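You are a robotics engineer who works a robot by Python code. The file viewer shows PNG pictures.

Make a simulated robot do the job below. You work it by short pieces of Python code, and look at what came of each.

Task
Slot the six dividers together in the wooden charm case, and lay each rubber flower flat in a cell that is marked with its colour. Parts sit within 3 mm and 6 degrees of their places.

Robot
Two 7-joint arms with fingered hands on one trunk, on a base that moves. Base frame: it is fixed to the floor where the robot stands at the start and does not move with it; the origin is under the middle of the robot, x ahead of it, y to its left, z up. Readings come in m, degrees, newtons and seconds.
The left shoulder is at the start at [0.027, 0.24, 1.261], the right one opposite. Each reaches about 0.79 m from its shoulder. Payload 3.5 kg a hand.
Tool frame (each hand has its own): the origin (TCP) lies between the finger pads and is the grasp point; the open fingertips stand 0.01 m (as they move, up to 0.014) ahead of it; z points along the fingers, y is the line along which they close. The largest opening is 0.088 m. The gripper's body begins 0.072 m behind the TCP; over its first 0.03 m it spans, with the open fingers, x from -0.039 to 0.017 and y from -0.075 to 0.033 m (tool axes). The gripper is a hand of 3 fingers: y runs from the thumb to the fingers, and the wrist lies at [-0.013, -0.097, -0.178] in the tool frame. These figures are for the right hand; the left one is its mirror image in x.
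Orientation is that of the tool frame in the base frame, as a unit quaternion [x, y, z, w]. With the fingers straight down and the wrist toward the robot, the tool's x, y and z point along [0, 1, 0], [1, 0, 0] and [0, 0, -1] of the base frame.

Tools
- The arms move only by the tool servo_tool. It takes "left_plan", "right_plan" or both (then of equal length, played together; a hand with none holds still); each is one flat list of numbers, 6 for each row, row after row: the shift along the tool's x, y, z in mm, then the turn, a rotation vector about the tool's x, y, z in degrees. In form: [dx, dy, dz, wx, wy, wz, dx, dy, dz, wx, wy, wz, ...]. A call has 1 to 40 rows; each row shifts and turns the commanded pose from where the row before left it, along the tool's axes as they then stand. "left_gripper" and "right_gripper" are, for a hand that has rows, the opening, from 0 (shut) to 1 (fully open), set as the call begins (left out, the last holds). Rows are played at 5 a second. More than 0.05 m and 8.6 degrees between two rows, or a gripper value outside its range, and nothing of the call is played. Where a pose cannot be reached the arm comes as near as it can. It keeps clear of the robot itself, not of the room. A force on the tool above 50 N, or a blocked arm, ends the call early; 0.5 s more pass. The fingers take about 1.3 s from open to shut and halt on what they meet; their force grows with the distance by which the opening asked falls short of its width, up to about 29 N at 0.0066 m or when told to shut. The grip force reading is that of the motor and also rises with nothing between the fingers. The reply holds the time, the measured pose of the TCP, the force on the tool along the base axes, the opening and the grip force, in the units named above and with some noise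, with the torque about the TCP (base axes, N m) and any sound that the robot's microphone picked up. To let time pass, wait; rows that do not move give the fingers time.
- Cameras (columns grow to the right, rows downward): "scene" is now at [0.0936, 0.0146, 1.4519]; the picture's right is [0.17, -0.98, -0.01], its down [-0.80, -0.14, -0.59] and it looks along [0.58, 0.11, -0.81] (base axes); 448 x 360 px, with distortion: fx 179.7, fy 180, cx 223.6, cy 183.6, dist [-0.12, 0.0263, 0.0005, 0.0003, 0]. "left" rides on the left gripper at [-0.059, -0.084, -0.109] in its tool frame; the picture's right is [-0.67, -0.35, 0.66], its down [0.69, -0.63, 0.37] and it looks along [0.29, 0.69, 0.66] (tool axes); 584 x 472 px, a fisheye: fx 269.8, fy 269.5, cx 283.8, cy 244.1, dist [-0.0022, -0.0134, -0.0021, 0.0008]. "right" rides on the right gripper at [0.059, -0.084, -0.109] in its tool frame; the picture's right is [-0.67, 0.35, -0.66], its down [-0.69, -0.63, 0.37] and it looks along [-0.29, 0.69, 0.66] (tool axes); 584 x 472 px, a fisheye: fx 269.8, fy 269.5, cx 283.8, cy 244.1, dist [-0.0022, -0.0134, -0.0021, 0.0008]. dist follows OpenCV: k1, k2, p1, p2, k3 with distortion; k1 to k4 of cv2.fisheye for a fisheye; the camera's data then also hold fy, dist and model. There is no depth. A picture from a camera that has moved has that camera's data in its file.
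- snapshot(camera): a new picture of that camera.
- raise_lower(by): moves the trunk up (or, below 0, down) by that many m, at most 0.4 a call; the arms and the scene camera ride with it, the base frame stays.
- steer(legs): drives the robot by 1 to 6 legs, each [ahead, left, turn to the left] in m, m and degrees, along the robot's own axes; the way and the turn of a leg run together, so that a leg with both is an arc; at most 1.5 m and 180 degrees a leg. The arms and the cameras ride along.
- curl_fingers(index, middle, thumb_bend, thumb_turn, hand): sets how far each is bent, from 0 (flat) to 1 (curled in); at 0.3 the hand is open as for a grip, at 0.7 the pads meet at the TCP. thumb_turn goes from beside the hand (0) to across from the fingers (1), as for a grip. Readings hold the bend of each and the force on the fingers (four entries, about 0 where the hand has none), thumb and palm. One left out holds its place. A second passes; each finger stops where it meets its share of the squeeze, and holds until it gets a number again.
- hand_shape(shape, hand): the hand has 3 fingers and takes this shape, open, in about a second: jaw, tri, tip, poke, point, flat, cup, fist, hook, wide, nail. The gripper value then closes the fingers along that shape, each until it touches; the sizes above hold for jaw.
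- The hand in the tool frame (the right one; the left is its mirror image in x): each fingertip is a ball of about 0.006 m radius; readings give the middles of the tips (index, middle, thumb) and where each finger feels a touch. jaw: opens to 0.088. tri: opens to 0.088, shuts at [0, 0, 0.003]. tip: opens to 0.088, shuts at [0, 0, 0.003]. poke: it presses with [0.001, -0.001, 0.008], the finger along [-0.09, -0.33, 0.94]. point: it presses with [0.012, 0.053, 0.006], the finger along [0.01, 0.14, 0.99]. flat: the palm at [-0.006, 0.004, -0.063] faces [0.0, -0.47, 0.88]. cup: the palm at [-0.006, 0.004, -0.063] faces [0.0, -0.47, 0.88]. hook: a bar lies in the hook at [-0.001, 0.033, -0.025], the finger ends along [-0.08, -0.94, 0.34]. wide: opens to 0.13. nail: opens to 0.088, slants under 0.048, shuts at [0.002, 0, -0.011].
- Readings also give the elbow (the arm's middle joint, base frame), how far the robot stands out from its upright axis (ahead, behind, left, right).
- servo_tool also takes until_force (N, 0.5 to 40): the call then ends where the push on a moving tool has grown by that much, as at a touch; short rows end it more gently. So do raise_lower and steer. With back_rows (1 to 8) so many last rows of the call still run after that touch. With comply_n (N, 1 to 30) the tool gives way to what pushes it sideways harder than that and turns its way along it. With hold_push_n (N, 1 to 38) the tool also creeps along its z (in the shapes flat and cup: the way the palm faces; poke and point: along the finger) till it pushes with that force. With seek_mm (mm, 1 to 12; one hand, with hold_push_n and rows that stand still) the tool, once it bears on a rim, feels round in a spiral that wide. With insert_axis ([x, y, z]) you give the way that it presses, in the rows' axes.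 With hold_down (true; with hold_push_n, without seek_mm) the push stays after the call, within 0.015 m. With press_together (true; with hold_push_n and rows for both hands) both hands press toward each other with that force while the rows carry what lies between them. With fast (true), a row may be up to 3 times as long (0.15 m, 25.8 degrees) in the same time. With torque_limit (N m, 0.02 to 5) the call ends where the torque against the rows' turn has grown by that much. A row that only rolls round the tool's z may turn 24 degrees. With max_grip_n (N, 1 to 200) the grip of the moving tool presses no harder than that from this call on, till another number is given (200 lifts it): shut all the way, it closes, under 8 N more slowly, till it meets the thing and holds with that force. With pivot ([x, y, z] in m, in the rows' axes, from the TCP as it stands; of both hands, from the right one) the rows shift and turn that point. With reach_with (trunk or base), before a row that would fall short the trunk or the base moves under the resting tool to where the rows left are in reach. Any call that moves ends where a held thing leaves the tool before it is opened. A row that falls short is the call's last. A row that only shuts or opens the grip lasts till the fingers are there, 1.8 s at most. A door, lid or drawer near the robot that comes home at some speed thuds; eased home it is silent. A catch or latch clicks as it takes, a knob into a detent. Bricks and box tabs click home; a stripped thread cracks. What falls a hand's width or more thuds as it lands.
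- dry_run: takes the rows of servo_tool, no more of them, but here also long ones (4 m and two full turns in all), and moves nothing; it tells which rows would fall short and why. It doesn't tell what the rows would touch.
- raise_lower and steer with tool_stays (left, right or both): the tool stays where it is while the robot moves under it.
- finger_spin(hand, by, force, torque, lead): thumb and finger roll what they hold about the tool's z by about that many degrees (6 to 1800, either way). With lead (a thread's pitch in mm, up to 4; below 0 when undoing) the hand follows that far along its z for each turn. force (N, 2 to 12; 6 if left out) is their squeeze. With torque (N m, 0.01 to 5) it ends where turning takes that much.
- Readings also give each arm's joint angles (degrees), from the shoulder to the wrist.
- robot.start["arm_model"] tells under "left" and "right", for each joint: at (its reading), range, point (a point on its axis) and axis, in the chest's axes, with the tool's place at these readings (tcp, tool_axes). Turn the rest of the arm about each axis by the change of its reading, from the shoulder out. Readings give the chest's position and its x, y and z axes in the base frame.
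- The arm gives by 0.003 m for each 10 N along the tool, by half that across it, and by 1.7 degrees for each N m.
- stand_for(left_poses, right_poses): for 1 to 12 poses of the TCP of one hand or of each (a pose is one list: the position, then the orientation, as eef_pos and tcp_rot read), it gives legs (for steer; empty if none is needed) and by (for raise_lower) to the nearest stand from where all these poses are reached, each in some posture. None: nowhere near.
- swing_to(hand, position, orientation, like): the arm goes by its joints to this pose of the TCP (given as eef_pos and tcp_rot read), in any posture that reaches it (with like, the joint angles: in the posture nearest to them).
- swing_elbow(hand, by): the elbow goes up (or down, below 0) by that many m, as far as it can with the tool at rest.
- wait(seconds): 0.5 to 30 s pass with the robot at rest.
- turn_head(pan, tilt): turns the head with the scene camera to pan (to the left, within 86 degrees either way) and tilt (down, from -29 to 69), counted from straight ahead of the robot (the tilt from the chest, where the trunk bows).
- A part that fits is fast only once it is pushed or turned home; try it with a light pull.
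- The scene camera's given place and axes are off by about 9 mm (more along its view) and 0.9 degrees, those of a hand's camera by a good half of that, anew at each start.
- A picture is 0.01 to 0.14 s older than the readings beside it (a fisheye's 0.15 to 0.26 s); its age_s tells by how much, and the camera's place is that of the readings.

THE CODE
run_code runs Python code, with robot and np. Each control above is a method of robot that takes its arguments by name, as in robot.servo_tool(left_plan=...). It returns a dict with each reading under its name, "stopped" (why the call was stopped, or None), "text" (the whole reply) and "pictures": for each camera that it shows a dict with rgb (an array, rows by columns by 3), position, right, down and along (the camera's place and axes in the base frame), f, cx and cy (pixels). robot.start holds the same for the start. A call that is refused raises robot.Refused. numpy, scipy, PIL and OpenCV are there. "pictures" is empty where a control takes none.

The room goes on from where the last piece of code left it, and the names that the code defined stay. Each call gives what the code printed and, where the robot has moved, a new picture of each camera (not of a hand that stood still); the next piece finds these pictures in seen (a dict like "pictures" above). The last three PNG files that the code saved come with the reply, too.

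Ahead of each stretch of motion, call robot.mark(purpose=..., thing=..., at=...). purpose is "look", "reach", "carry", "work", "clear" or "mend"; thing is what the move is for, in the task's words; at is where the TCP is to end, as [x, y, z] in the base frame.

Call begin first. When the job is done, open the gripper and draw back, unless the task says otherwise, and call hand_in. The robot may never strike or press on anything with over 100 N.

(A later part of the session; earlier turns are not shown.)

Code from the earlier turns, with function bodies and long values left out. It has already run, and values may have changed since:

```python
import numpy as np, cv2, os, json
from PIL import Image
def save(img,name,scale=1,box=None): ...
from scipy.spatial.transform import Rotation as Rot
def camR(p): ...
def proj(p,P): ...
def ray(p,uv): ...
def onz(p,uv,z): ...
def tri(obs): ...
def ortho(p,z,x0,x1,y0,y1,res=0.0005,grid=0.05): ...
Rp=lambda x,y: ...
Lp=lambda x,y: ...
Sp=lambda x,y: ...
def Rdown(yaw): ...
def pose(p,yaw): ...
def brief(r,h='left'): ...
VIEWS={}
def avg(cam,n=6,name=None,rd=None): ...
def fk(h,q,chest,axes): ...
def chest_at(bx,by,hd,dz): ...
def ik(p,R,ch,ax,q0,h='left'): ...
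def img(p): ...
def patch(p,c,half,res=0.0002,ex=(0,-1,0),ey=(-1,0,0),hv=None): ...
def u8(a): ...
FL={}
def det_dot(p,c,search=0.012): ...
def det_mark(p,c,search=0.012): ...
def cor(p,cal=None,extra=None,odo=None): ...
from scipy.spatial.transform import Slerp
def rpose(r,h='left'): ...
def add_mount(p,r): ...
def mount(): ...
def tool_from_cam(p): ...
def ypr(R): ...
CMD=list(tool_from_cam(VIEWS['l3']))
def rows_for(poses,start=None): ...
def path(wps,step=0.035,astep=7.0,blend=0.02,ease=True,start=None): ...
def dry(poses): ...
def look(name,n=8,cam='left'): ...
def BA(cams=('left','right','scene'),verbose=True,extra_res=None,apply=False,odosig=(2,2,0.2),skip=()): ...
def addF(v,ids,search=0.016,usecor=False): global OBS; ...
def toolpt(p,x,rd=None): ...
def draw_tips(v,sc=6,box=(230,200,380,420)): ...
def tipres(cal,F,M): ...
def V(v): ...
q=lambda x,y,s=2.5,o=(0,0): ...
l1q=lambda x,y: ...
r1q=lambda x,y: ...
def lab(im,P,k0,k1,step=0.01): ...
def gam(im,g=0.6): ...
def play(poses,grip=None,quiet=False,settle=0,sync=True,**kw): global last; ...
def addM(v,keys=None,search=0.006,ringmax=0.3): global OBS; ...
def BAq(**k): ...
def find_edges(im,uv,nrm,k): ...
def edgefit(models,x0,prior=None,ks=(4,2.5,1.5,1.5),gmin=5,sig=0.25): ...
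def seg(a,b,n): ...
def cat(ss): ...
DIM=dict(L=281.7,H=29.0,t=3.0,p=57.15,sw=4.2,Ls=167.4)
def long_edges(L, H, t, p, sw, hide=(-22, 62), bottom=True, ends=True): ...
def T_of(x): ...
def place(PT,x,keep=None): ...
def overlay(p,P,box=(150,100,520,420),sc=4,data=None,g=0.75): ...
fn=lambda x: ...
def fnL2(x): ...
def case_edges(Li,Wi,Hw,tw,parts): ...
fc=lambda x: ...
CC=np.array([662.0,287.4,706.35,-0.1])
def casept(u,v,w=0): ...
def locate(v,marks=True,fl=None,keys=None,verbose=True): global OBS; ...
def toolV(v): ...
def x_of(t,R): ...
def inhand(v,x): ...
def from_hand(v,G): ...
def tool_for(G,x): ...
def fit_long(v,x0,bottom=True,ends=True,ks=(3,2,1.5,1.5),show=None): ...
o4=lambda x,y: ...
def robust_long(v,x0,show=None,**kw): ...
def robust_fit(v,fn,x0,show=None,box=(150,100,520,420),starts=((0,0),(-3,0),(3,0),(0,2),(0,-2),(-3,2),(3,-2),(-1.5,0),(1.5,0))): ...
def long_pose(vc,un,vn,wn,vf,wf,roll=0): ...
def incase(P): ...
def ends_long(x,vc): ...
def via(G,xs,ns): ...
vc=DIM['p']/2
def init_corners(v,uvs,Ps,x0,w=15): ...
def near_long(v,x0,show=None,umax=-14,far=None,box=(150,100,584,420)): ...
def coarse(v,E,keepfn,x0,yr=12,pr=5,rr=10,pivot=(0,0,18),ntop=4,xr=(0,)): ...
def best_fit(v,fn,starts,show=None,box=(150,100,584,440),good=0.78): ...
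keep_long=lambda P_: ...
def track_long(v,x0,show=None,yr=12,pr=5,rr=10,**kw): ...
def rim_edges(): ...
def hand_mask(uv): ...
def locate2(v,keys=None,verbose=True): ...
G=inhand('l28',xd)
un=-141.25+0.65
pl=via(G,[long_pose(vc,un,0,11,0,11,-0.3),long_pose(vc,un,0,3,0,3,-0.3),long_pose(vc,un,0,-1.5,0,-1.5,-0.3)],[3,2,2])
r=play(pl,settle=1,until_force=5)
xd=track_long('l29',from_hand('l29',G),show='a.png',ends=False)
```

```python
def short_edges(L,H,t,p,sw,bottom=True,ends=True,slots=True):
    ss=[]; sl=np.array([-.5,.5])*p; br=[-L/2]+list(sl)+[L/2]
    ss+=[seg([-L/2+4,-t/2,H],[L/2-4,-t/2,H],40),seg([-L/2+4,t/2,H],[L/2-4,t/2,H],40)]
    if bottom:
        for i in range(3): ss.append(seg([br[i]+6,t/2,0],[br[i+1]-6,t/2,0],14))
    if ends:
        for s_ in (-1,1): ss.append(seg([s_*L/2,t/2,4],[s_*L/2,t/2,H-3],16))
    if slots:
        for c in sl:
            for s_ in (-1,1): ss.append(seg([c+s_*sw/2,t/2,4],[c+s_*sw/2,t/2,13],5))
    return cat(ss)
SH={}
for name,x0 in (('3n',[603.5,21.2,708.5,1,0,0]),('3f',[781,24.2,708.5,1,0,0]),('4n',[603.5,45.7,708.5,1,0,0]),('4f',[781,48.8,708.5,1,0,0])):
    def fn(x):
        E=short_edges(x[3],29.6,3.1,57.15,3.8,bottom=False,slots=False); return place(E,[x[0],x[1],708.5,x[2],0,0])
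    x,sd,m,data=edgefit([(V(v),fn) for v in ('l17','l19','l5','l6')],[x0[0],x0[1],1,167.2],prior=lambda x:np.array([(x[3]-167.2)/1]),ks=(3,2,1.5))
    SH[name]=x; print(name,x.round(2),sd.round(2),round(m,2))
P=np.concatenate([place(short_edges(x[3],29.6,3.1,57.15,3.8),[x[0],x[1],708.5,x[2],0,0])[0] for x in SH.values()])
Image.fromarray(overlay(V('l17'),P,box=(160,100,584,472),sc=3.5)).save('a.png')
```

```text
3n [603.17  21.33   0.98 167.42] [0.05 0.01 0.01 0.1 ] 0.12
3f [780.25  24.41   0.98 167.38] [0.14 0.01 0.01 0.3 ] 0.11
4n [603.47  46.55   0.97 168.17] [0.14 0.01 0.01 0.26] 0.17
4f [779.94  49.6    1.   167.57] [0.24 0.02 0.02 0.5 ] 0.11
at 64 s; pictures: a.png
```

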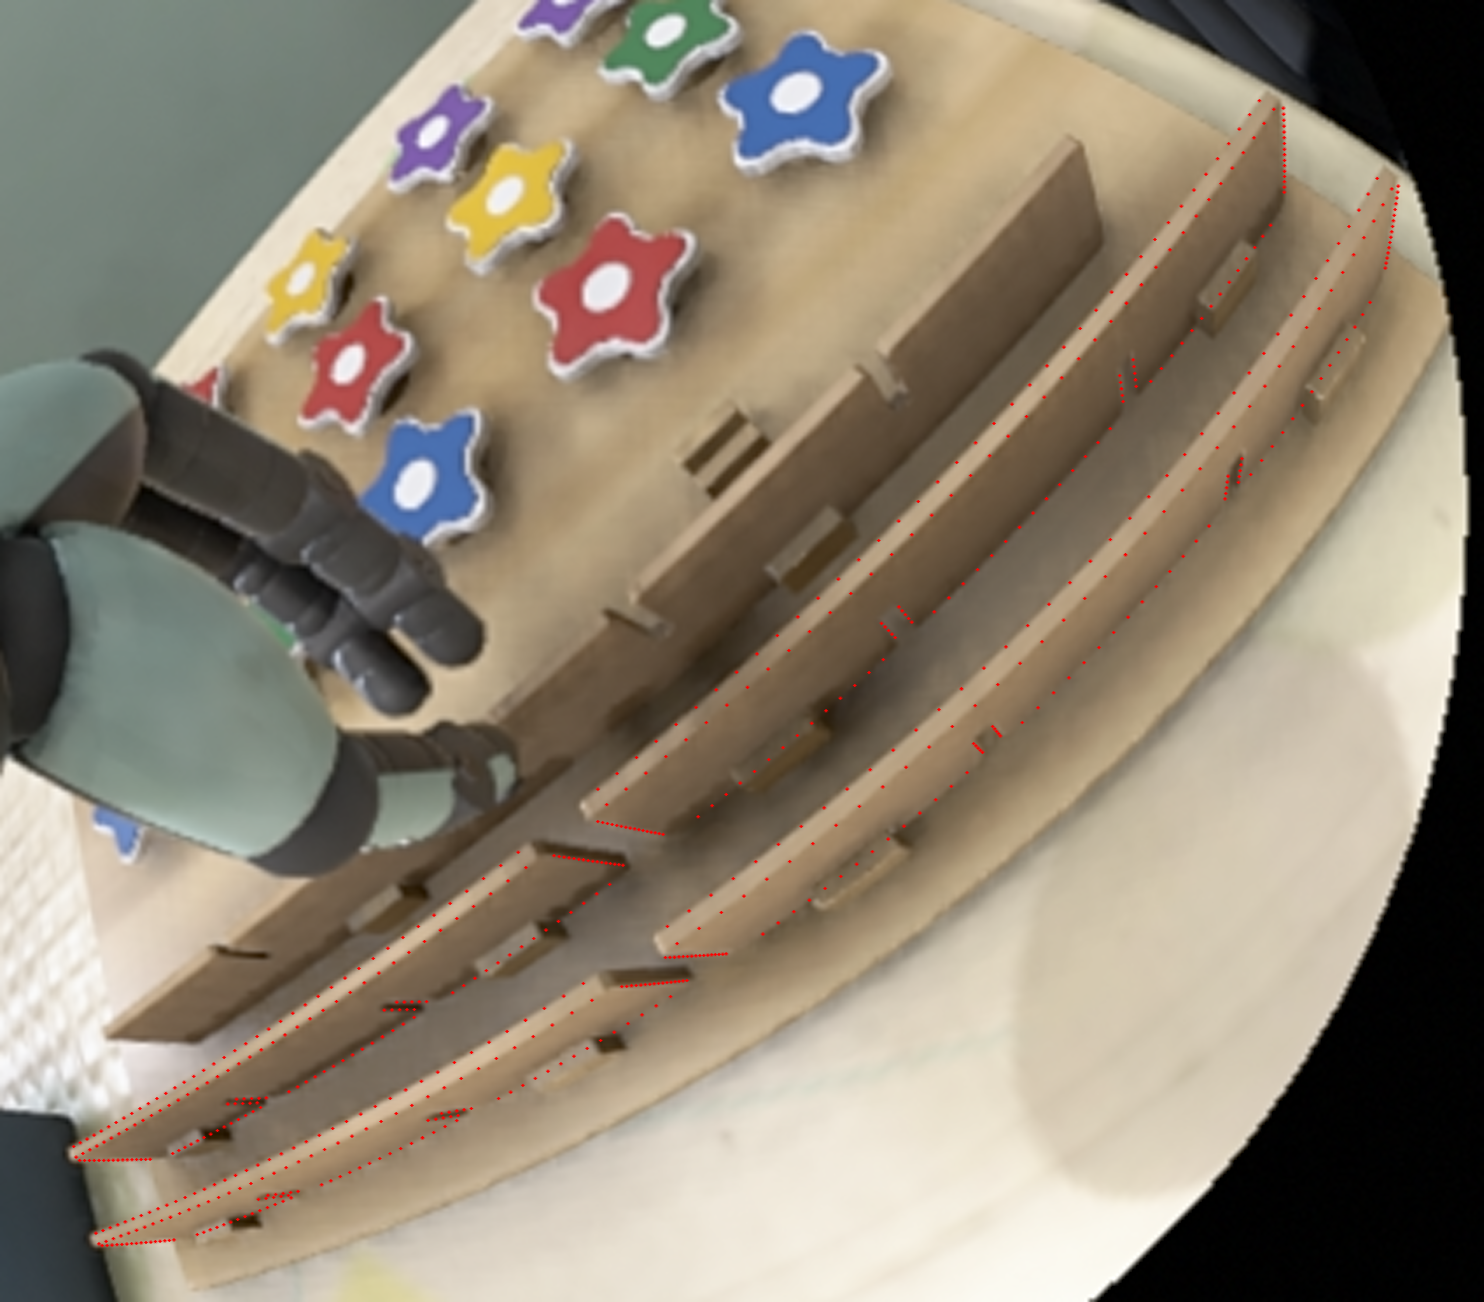

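```python
DIM['Ls']=167.3
robot.mark(purpose="clear",thing="second long divider",at=[0.663,0.321,0.752])
p0,R0=toolV('l29'); CMD[:]=[p0,R0]
r=play([(p0,R0),(p0+[0,0,0.001],R0),(p0+[0,0,0.008],R0),(p0+[0,0,0.022],R0)],grip=0.135,sync=False); print(r['left_fingertips'])
look('l30',4); save(VIEWS['l30']['rgb'],'l.png',2)
```

```text
t 65.8 act [663.1 321.4 748.5] [-85.26 -23.2   -5.31] err [ 0.6  0.7 -1.3] rd-act [-1.2 -1.4  0.2] F [0.5, 0.0, -0.3] w 0.0114 g 0.0 stop None
[[-0.0046, 0.0117, 0.0027], [0.0089, 0.0114, 0.0039], [0.0005, -0.0133, 0.0024]]
at 66 s; pictures: scene, left, l.png
```

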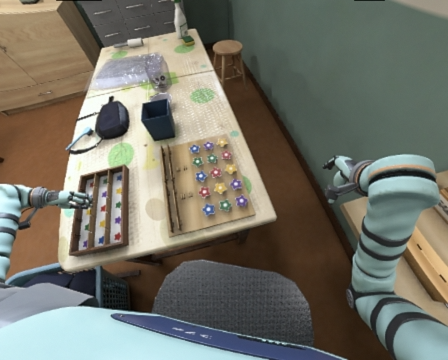

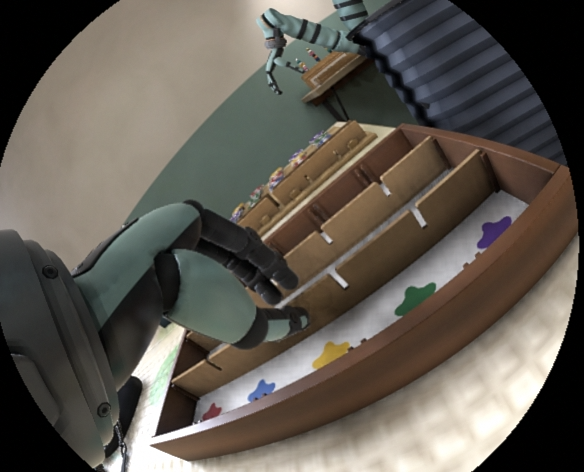

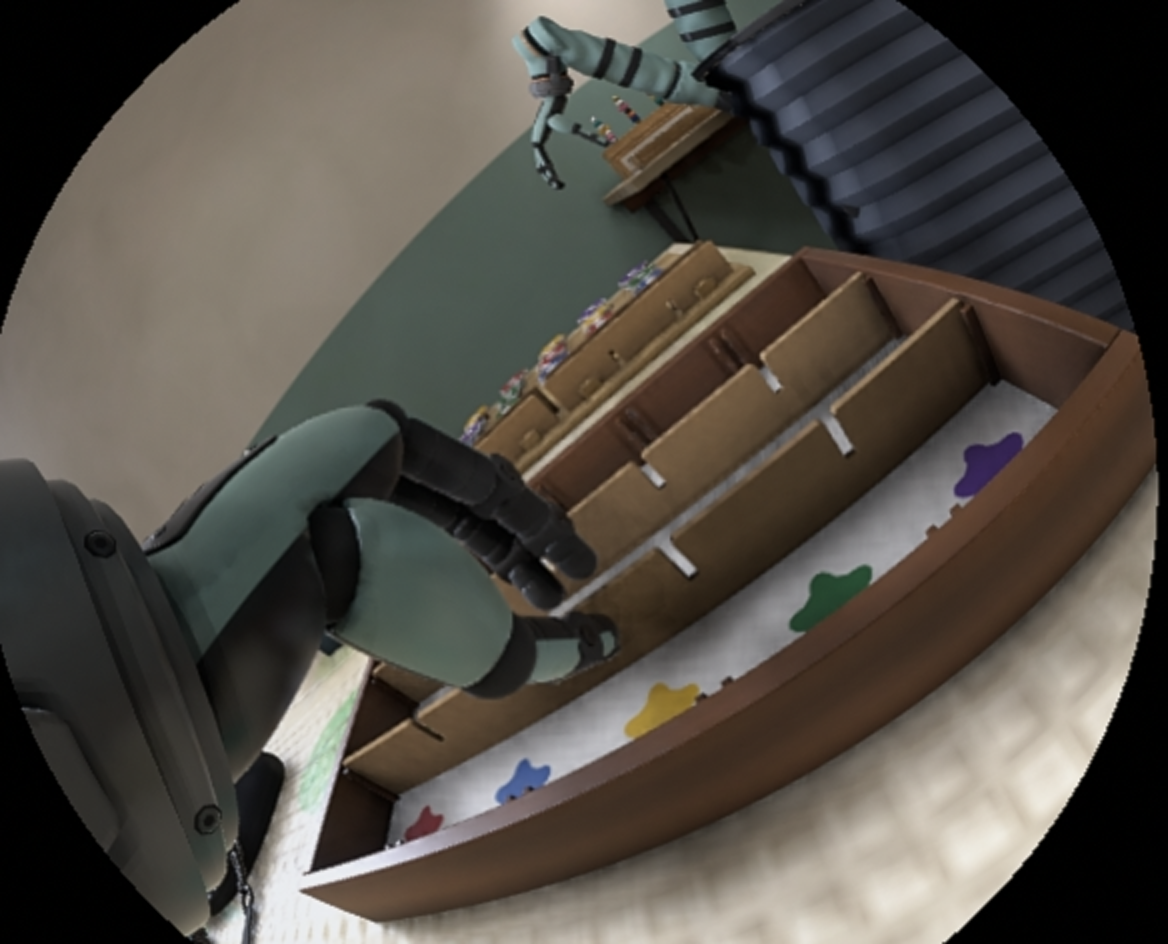

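```python
def reach_short(name,tag):
    x=SH[name]; c=np.array([x[0]*1e-3-0.0005,x[1]*1e-3,0.7315]); R=Rdown(-89)
    robot.mark(purpose="reach",thing="short divider",at=[float(round(a,4)) for a in c])
    p0,R0=CMD; d=c-p0; d[2]=0; d/=np.linalg.norm(d)
    mid=Slerp([0,1],Rot.from_matrix([R0,R]))(0.1).as_matrix()
    pl=path([(np.array([*(p0+0.025*d)[:2],0.768]),mid),(np.array([*(c-0.025*d)[:2],0.770]),R),(c+[0,0,0.022],R)],step=0.035)
    r=play(pl,settle=2)
    look(tag,6); locate(tag,marks=False,fl=list(FL))
    E=short_edges(DIM['Ls'],29.6,3.1,57.15,3.8,bottom=False,slots=False)
    keep=~hand_mask(proj(V(tag),place(E,[x[0],x[1],708.5,x[2],0,0])[0]))
    fn=lambda y:place(E,[y[0],y[1],708.5,y[2],0,0],keep)
    y,sd,m,data=edgefit([(V(tag),fn)],x[:3],prior=lambda y:(y-x[:3])/[1,1,.3],ks=(3,2,1.5)); print('divider',y.round(2),round(m,2),'tool',toolV(tag)[0].round(4))
    CMD[:]=toolV(tag); c[:2]=y[:2]*1e-3-[0.0005,0.0003]
    r=play(path([(c,R)],step=0.007,ease=False),until_force=4)
    if r['stopped']: return None
    r=play([tuple(CMD)]*2,grip=0,max_grip_n=16); print(r['left_fingertips'],r['left_finger forces'])
    return y
y=reach_short('3f','l31')
look('l32',6); save(VIEWS['l32']['rgb'],'l.png',2)
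```

```text
t 68.5 act [780.4  23.4 749.6] [-89.03   0.22   0.03] err [ 0.7 -1.  -3.9] rd-act [0.4 0.5 0.7] F [0.1, -0.4, -0.8] w 0.0113 g 0.0 stop None
l31 n 13 extra [ 0.31  0.24  1.72 -0.04  0.15 -0.11] rms 0.05
divider [780.05  24.4    0.98] 0.06 tool [0.7803 0.0235 0.7512]
t 69.8 act [780.5  22.7 732.8] [-89.14   0.1    0.11] err [ 1.  -1.4  1.3] rd-act [-0.6  1.5 -2.5] F [-0.2, -0.5, -0.3] w 0.0113 g 0.1 stop None
t 70.9 act [780.4  23.2 732.7] [-89.16   0.14   0.12] err [-0.1  0.5 -0.1] rd-act [-0.6  1.5 -2.5] F [0.1, 1.4, -0.5] w 0.0001 g 15.8 stop None
[[-0.0027, 0.0049, 0.0029], [0.009, 0.0054, 0.0031], [0.0002, -0.0042, 0.0022]] [9.9, 5.5, 0.1, 0.0, 15.3, 0.1]
at 71 s; pictures: scene, left, l.png
```

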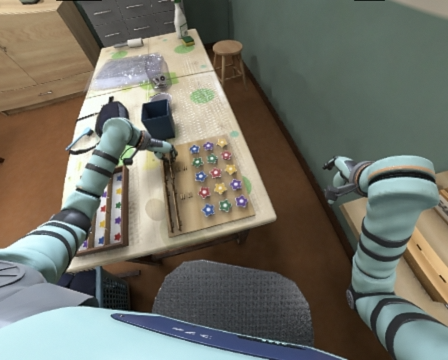

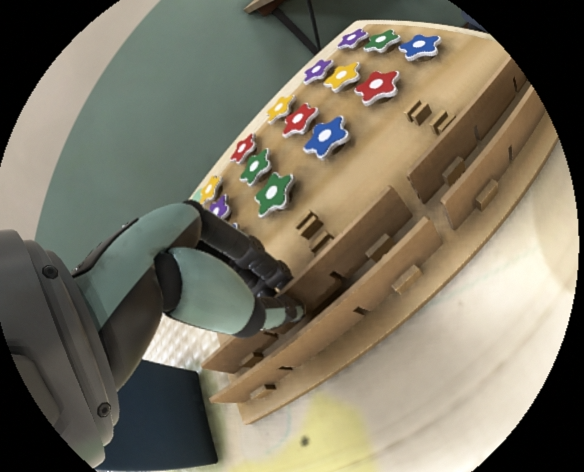

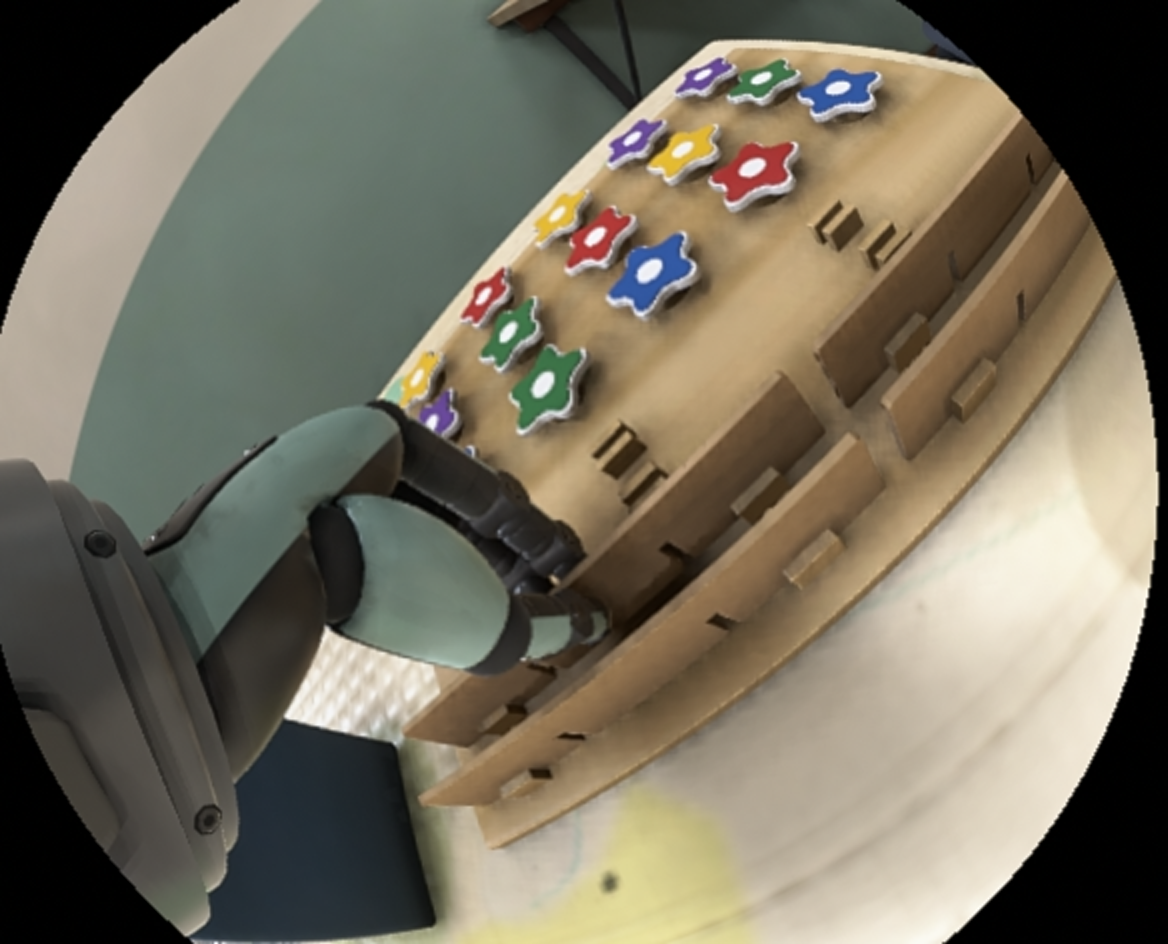

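```python
def short_pose(uc,s0,w0,s1,w1,dv=0,roll=0):
    """end 0 on the right (camera) side, end 1 on the left; s = offset along the case's length; dv = shift across the case"""
    L=DIM['Ls']; ds,dw=s1-s0,w1-w0; dl=np.sqrt(L*L-ds*ds-dw*dw)
    c=casept(uc+(s0+s1)/2,dv,(w0+w1)/2)
    return list(c)+[CC[3]+90-np.degrees(np.arctan2(ds,dl)),-np.degrees(np.arcsin(dw/L)),roll]
def ends_short(x,uc):
    e=incase(place((np.array([[-DIM['Ls']/2,0,0],[DIM['Ls']/2,0,0]]),)*2,x)[0])
    print('  end0: side %.2f z %.2f | end1: side %.2f z %.2f | across %.2f roll %.1f'%(e[0,0]-uc,e[0,2],e[1,0]-uc,e[1,2],e[:,1].mean(),x[5])); return e
keep_short=lambda P_:~(((P_[:,2]>14)&(P_[:,0]>-14)&(P_[:,0]<50))|((P_[:,2]<14)&(P_[:,2]>1)&(P_[:,0]>5)&(P_[:,0]<24))|((P_[:,2]<1)&(P_[:,0]>3)&(P_[:,0]<18)))
def track_short(v,x0,show=None,yr=10,pr=5,rr=10,keepfn=None,**kw):
    kf=keepfn or keep_short
    E=short_edges(DIM['Ls'],DIM['H'],DIM['t'],DIM['p'],DIM['sw'],**kw); keep=kf(E[0]); fn=lambda x:place(E,x,keep)
    x=best_fit(v,fn,[np.array(x0,float)],show,box=(150,120,520,440))
    if INL<0.66: x=best_fit(v,fn,[x]+coarse(v,E,kf,x0,yr,pr,rr,ntop=8),show,box=(150,120,520,440))
    return x
def carry_short(tagv,y,uc,tag):
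    locate(tagv,marks=False,fl=list(FL),verbose=False)
    xb=track_short(tagv,[y[0],y[1],708.5,y[2],0,0],bottom=False,slots=False,yr=2,pr=1,rr=5)
    G=inhand(tagv,xb); print('in hand',x_of(*G).round(2))
    G=(G[0]+[0,-0.0012,0],Rot.from_euler('ZYX',[1.0,0,-176],degrees=True).as_matrix())
    CMD[:]=toolV(tagv); p0,R0=CMD
    pt,Rt=tool_for(G,short_pose(uc,0,36,0,36))
    robot.mark(purpose="carry",thing="short divider",at=[float(round(pt[0],4)),float(round(pt[1],4)),0.729])
    up=[(p0+[0,0,dz],R0) for dz in (0.005,0.016,0.032)]
    d=pt-p0; d[2]=0; d/=np.linalg.norm(d); sl=Slerp([0,1],Rot.from_matrix([R0,Rt]))
    pl=up+path([(p0+0.008*d+[0,0,0.046],R0),(pt-0.015*d+[0,0,0.012],sl(0.96).as_matrix()),(pt,Rt)],start=up[-1],step=0.035,astep=8)
    dry(pl); r=play(pl,settle=2); print(r['left_fingertips'],r['left_finger forces'],r['left_joint angles'])
    look(tag,12); locate2(tag); xd=track_short(tag,from_hand(tag,G),'a.png'); ends_short(xd,uc); print(x_of(*inhand(tag,xd)).round(2))
    return xd
uc=1.5*DIM['p']
xd=carry_short('l32',y,uc,'l33')
t,R=T_of(xd); Image.fromarray(gam(patch(V('l33'),t+R@[0,0.0015,0.0145],0.095,0.00013,ex=R[:,0],ey=-R[:,2],hv=0.025)[0],0.8)).save('b.png')
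```

```text
l32 fit [780.1   24.75 705.37   1.14  -0.05   4.75] inl 0.70 med 0.06
in hand [   0.29   -0.8    26.24   -0.27   -0.04 -175.4 ]
every row is in reach
left fingertips at the last pose, as now bent (base frame): [[0.752, 0.286, 0.765], [0.753, 0.297, 0.765], [0.742, 0.288, 0.766]]
t 74.8 act [747.1 286.1 767.1] [ 1.13 -3.62 -0.23] err [-0.8 -0.8 -1.6] rd-act [ 0.8  0.9 -0.1] F [-0.2, -0.2, -0.8] w 0.0 g 16.2 stop None
[[-0.005, 0.0045, 0.0025], [0.0098, 0.0067, 0.0028], [0.0004, -0.0054, 0.0011]] [8.5, 5.5, 0.1, 0.1, 13.9, 0.0] [-7.6, 32.0, 31.5, 115.5, 55.5, -83.6, 36.3]
l33 marks 3 extra [-0.48 -1.94 -0.25 -0.02  0.06  0.04] -> [-0.39 -1.68 -0.63 -0.01  0.01  0.06] med 0.29
l33 fit [748.37 285.04 742.64  89.69   1.85  -2.24] inl 0.59 med 0.12
l33 fit [747.05 285.09 744.43  89.65   1.95   3.07] inl 0.85 med 0.13
  end0: side -1.00 z 40.92 | end1: side -0.35 z 35.23 | across -2.13 roll 3.1
[   0.65   -0.97   22.      1.41   -1.81 -173.32]
at 75 s; pictures: scene, left, a.png, b.png
```

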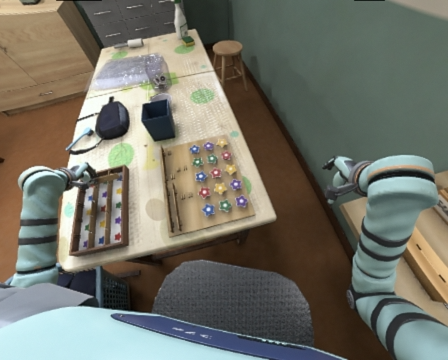

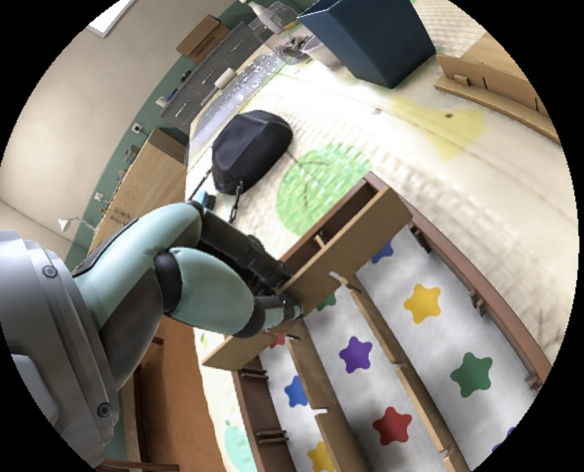

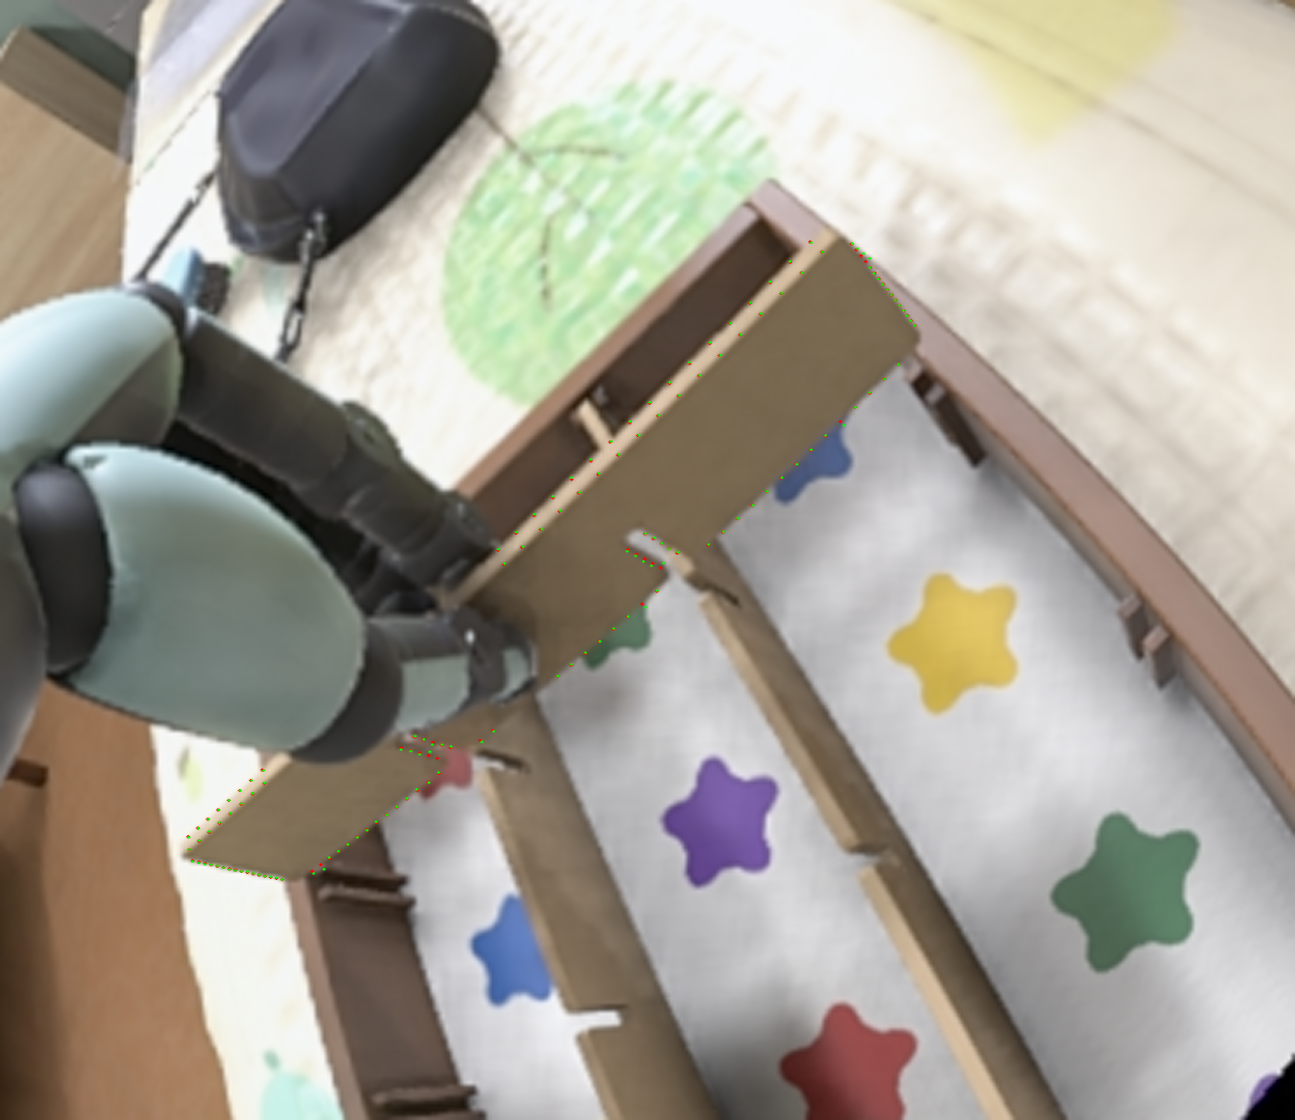

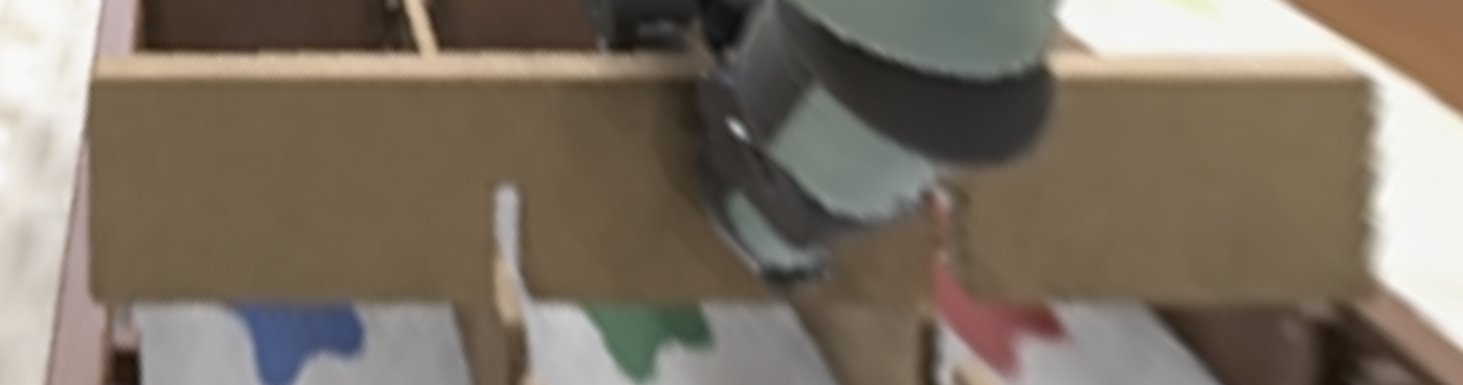

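```python
def dip_short(tagv,xd,uc,tag):
    G=inhand(tagv,xd); CMD[:]=toolV(tagv)
    pl=via(G,[short_pose(uc,-1.8,31.5,1.2,33.5,0.5),short_pose(uc,-1.8,24.5,1.2,33,0.5),short_pose(uc,3.0,24,-2.0,33,0.4),short_pose(uc,0,21.5,0,32,0.2)],[3,2,2,2])
    r=play(pl,settle=2); print(r['left_fingertips'],r['left_finger forces'],r['left_torque'])
    look(tag,12); locate2(tag); xd=track_short(tag,from_hand(tag,G),'a.png'); ends_short(xd,uc); print(x_of(*inhand(tag,xd)).round(2))
    return xd
xd=dip_short('l33',xd,uc,'l34')
```

```text
t 77.0 act [747.3 288.8 755.9] [ 0.76 -7.15  5.43] err [1.2 4.1 1. ] rd-act [-0.2 -1.1  0.1] F [-0.1, 0.3, 0.0] w 0.0 g 16.3 stop None
[[-0.005, 0.0045, 0.0025], [0.0089, 0.0046, 0.0017], [0.0004, -0.0055, 0.0015]] [8.5, 5.9, 0.1, 0.0, 14.4, 0.1] [0.02, -0.02, 0.05]
l34 marks 2 extra [-1.05 -2.68  0.11 -0.13  0.08 -0.14] -> [-1.28 -3.06 -0.04  0.04 -0.05  0.05] med 0.25
l34 fit [747.88 288.42 734.45  89.58  -4.75  -1.16] inl 0.74 med 0.13
  end0: side -0.28 z 21.18 | end1: side 0.58 z 35.02 | across 1.20 roll -1.2
[   0.43   -0.84   21.76    1.81   -0.91 -174.1 ]
at 77 s; pictures: scene, left, a.png
```

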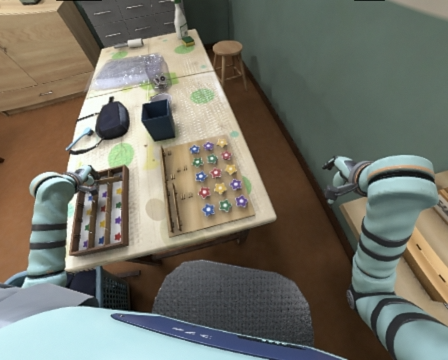

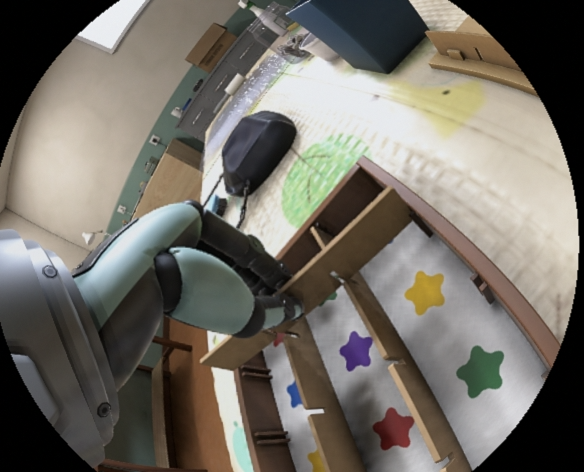

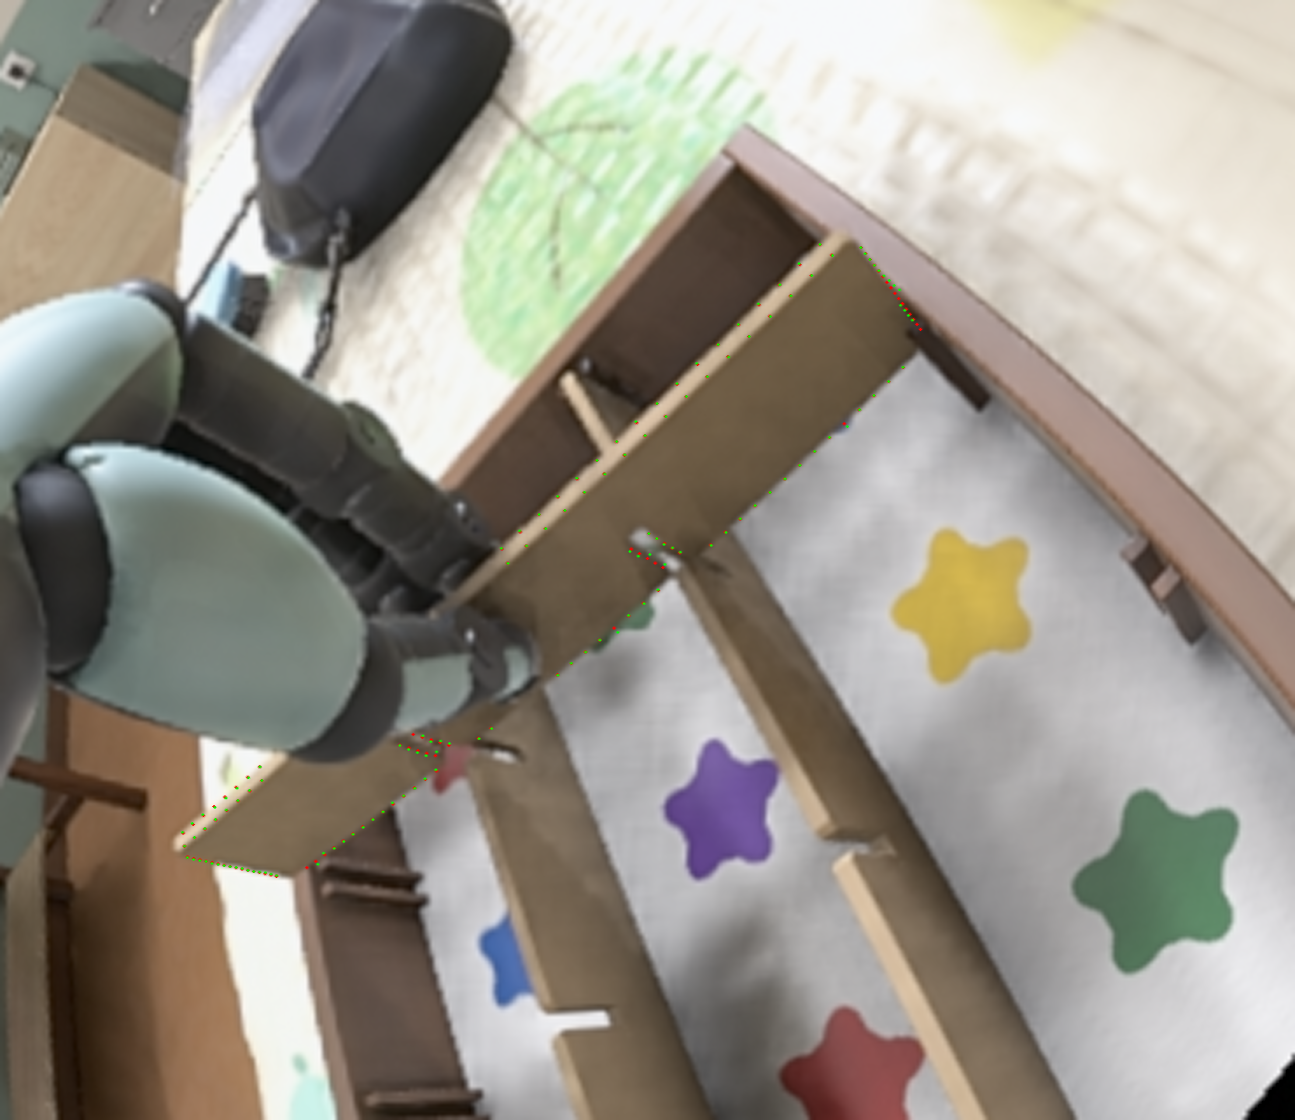

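```python
def level_short(tagv,xd,uc,tag):
    G=inhand(tagv,xd); CMD[:]=toolV(tagv)
    pl=via(G,[short_pose(uc,0,21,-1.0,30.5,0.0),short_pose(uc,0,20,-1.0,24.5,0.0),short_pose(uc,0,20,1.5,24,0),short_pose(uc,0,18.5,0,20.5,0)],[2,2,2,2])
    r=play(pl,settle=2); print(r['left_fingertips'],r['left_finger forces'],r['left_torque'])
    look(tag,12); locate2(tag); xd=track_short(tag,from_hand(tag,G),'a.png'); ends_short(xd,uc); print(x_of(*inhand(tag,xd)).round(2))
    return xd
xd=level_short('l34',xd,uc,'l35')
look('s35',4,'scene')
ims=[lab(*patch(cor(VIEWS[v]),[0.66,0.29,0.7368],0.17,0.0005,ex=(1,0,0),ey=(0,-1,0),hv=0.11),0,1,0.02) for v in ('s3','s35')]
Image.fromarray(np.concatenate(ims,0)).save('b.png')
```

```text
t 79.1 act [746.7 288.5 747.3] [ 1.47 -5.57  1.65] err [ 0.4  2.3 -0.2] rd-act [0.1 0.4 0.4] F [1.0, 0.2, 1.6] w 0.0 g 16.1 stop None
[[-0.005, 0.0045, 0.0025], [0.0094, 0.0046, 0.0016], [0.0004, -0.0055, 0.0015]] [8.1, 7.1, 0.1, 0.1, 14.5, 0.1] [0.02, 0.04, -0.07]
l35 marks 1 extra [-0.37 -2.37 -0.14 -0.13  0.03 -0.  ] -> [-0.34 -2.56 -0.33 -0.02  0.01  0.14] med 0.30
l35 fit [746.56 286.64 726.11  90.95  -6.41   0.19] inl 0.71 med 0.09
  end0: side 0.39 z 10.43 | end1: side -2.71 z 29.10 | across -0.59 roll 0.2
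[  -0.1    -1.67   20.78    1.28    4.68 -174.25]
at 79 s; pictures: scene, left, a.png, b.png
```

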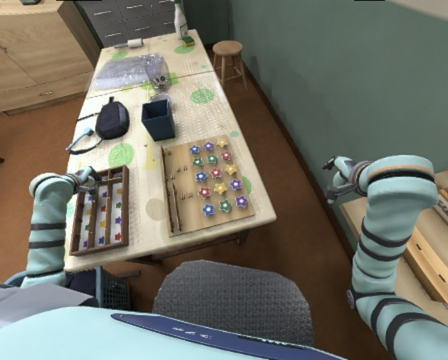

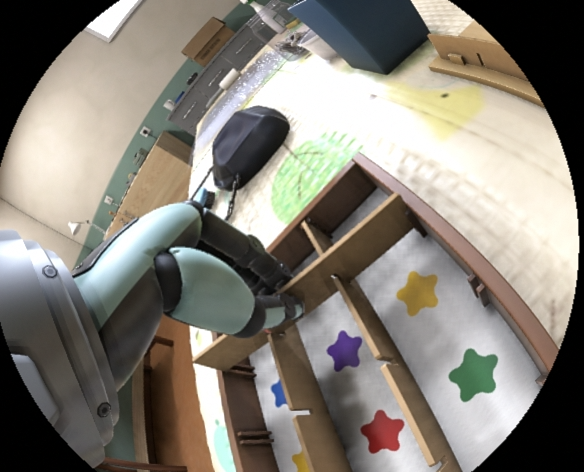

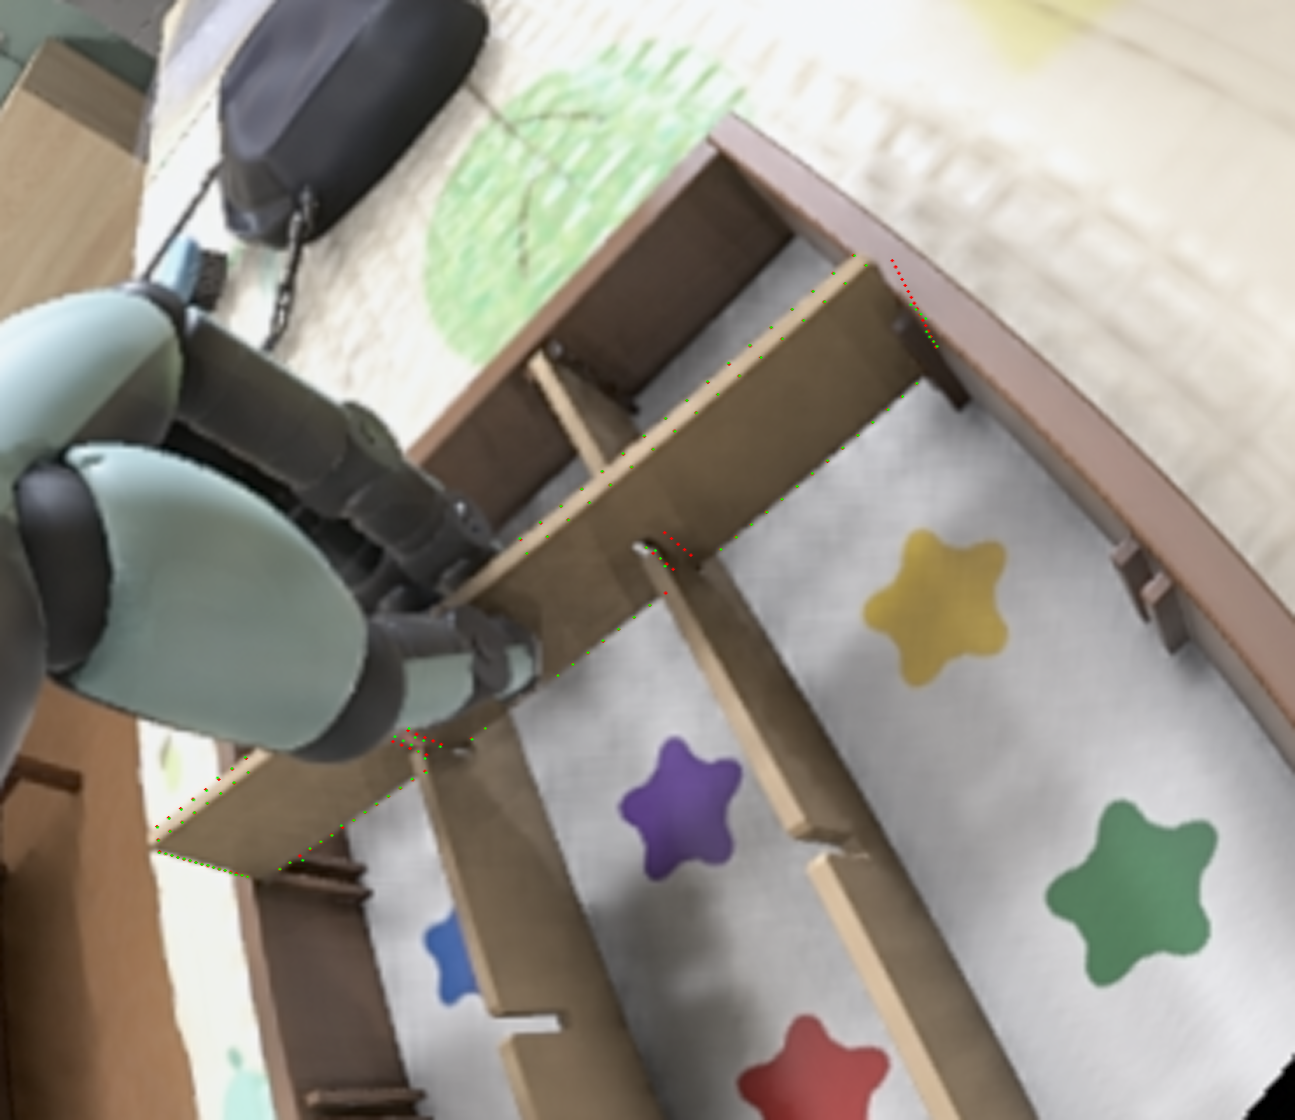

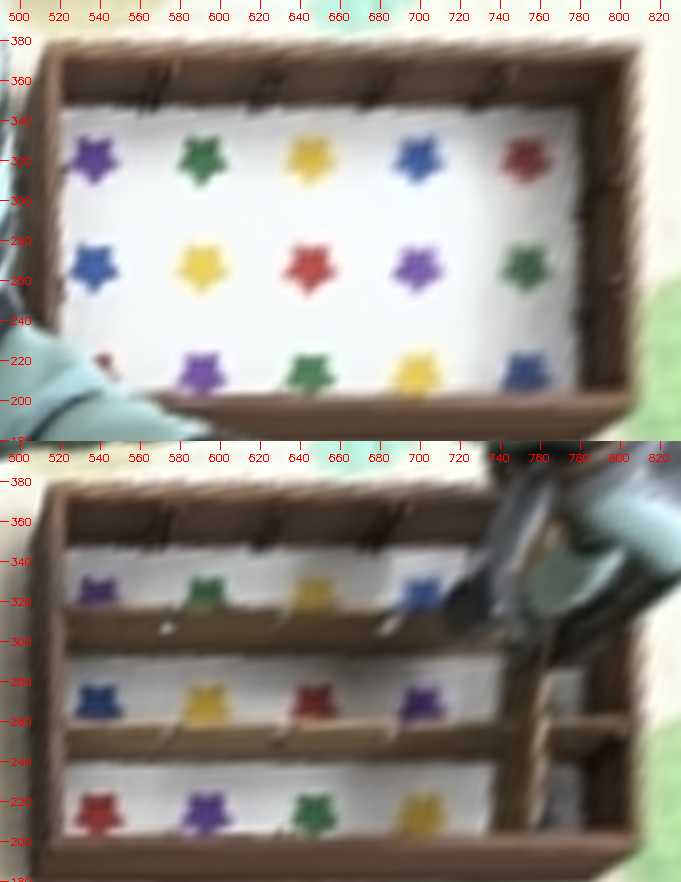

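```python
def keep_vis(xg,hmin=31):
    def kf(P_):
        W=incase(place((P_,P_),xg)[0])[:,2]
        vert=(P_[:,2]>1)&(P_[:,2]<29)
        return keep_short(P_)&~(vert&(W<hmin))
    return kf
x0=xd.copy(); x0[1]+=2.5
xs=[]
for dy in (0,1.5,3):
    x0=xd.copy(); x0[1]+=dy
    x=track_short('l35',x0,keepfn=keep_vis(x0)); ends_short(x,uc); xs.append((INL,x))
xd2=max(xs,key=lambda a:a[0])[1]
E=short_edges(DIM['Ls'],DIM['H'],DIM['t'],DIM['p'],DIM['sw'])
ribs=cat([seg([uc+s_*2.1,84.2-3.7,0],[uc+s_*2.1,84.2-3.7,27.5],20) for s_ in (-1,1)]+[seg([uc-20,84.2,30.4],[uc+20,84.2,30.4],20)])
P=np.concatenate([place(E,xd2)[0],place(ribs,[*CC[:3],CC[3],0,0])[0]])
Image.fromarray(overlay(V('l35'),P,box=(185,325,290,400),sc=13,g=0.6)).save('a.png')
Image.fromarray(overlay(V('l35'),P,box=(320,180,440,300),sc=10,g=0.6)).save('b.png')
```

```text
l35 fit [747.44 288.65 725.08  90.75  -6.16   0.66] inl 0.92 med 0.09
  end0: side 0.98 z 9.75 | end1: side -1.56 z 27.72 | across 1.43 roll 0.7
l35 fit [747.44 288.65 725.08  90.75  -6.16   0.66] inl 0.93 med 0.09
  end0: side 0.98 z 9.75 | end1: side -1.56 z 27.72 | across 1.43 roll 0.7
l35 fit [747.44 288.65 725.08  90.75  -6.17   0.66] inl 0.92 med 0.09
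  end0: side 0.98 z 9.75 | end1: side -1.56 z 27.72 | across 1.43 roll 0.7
at 79 s; pictures: a.png, b.png
```

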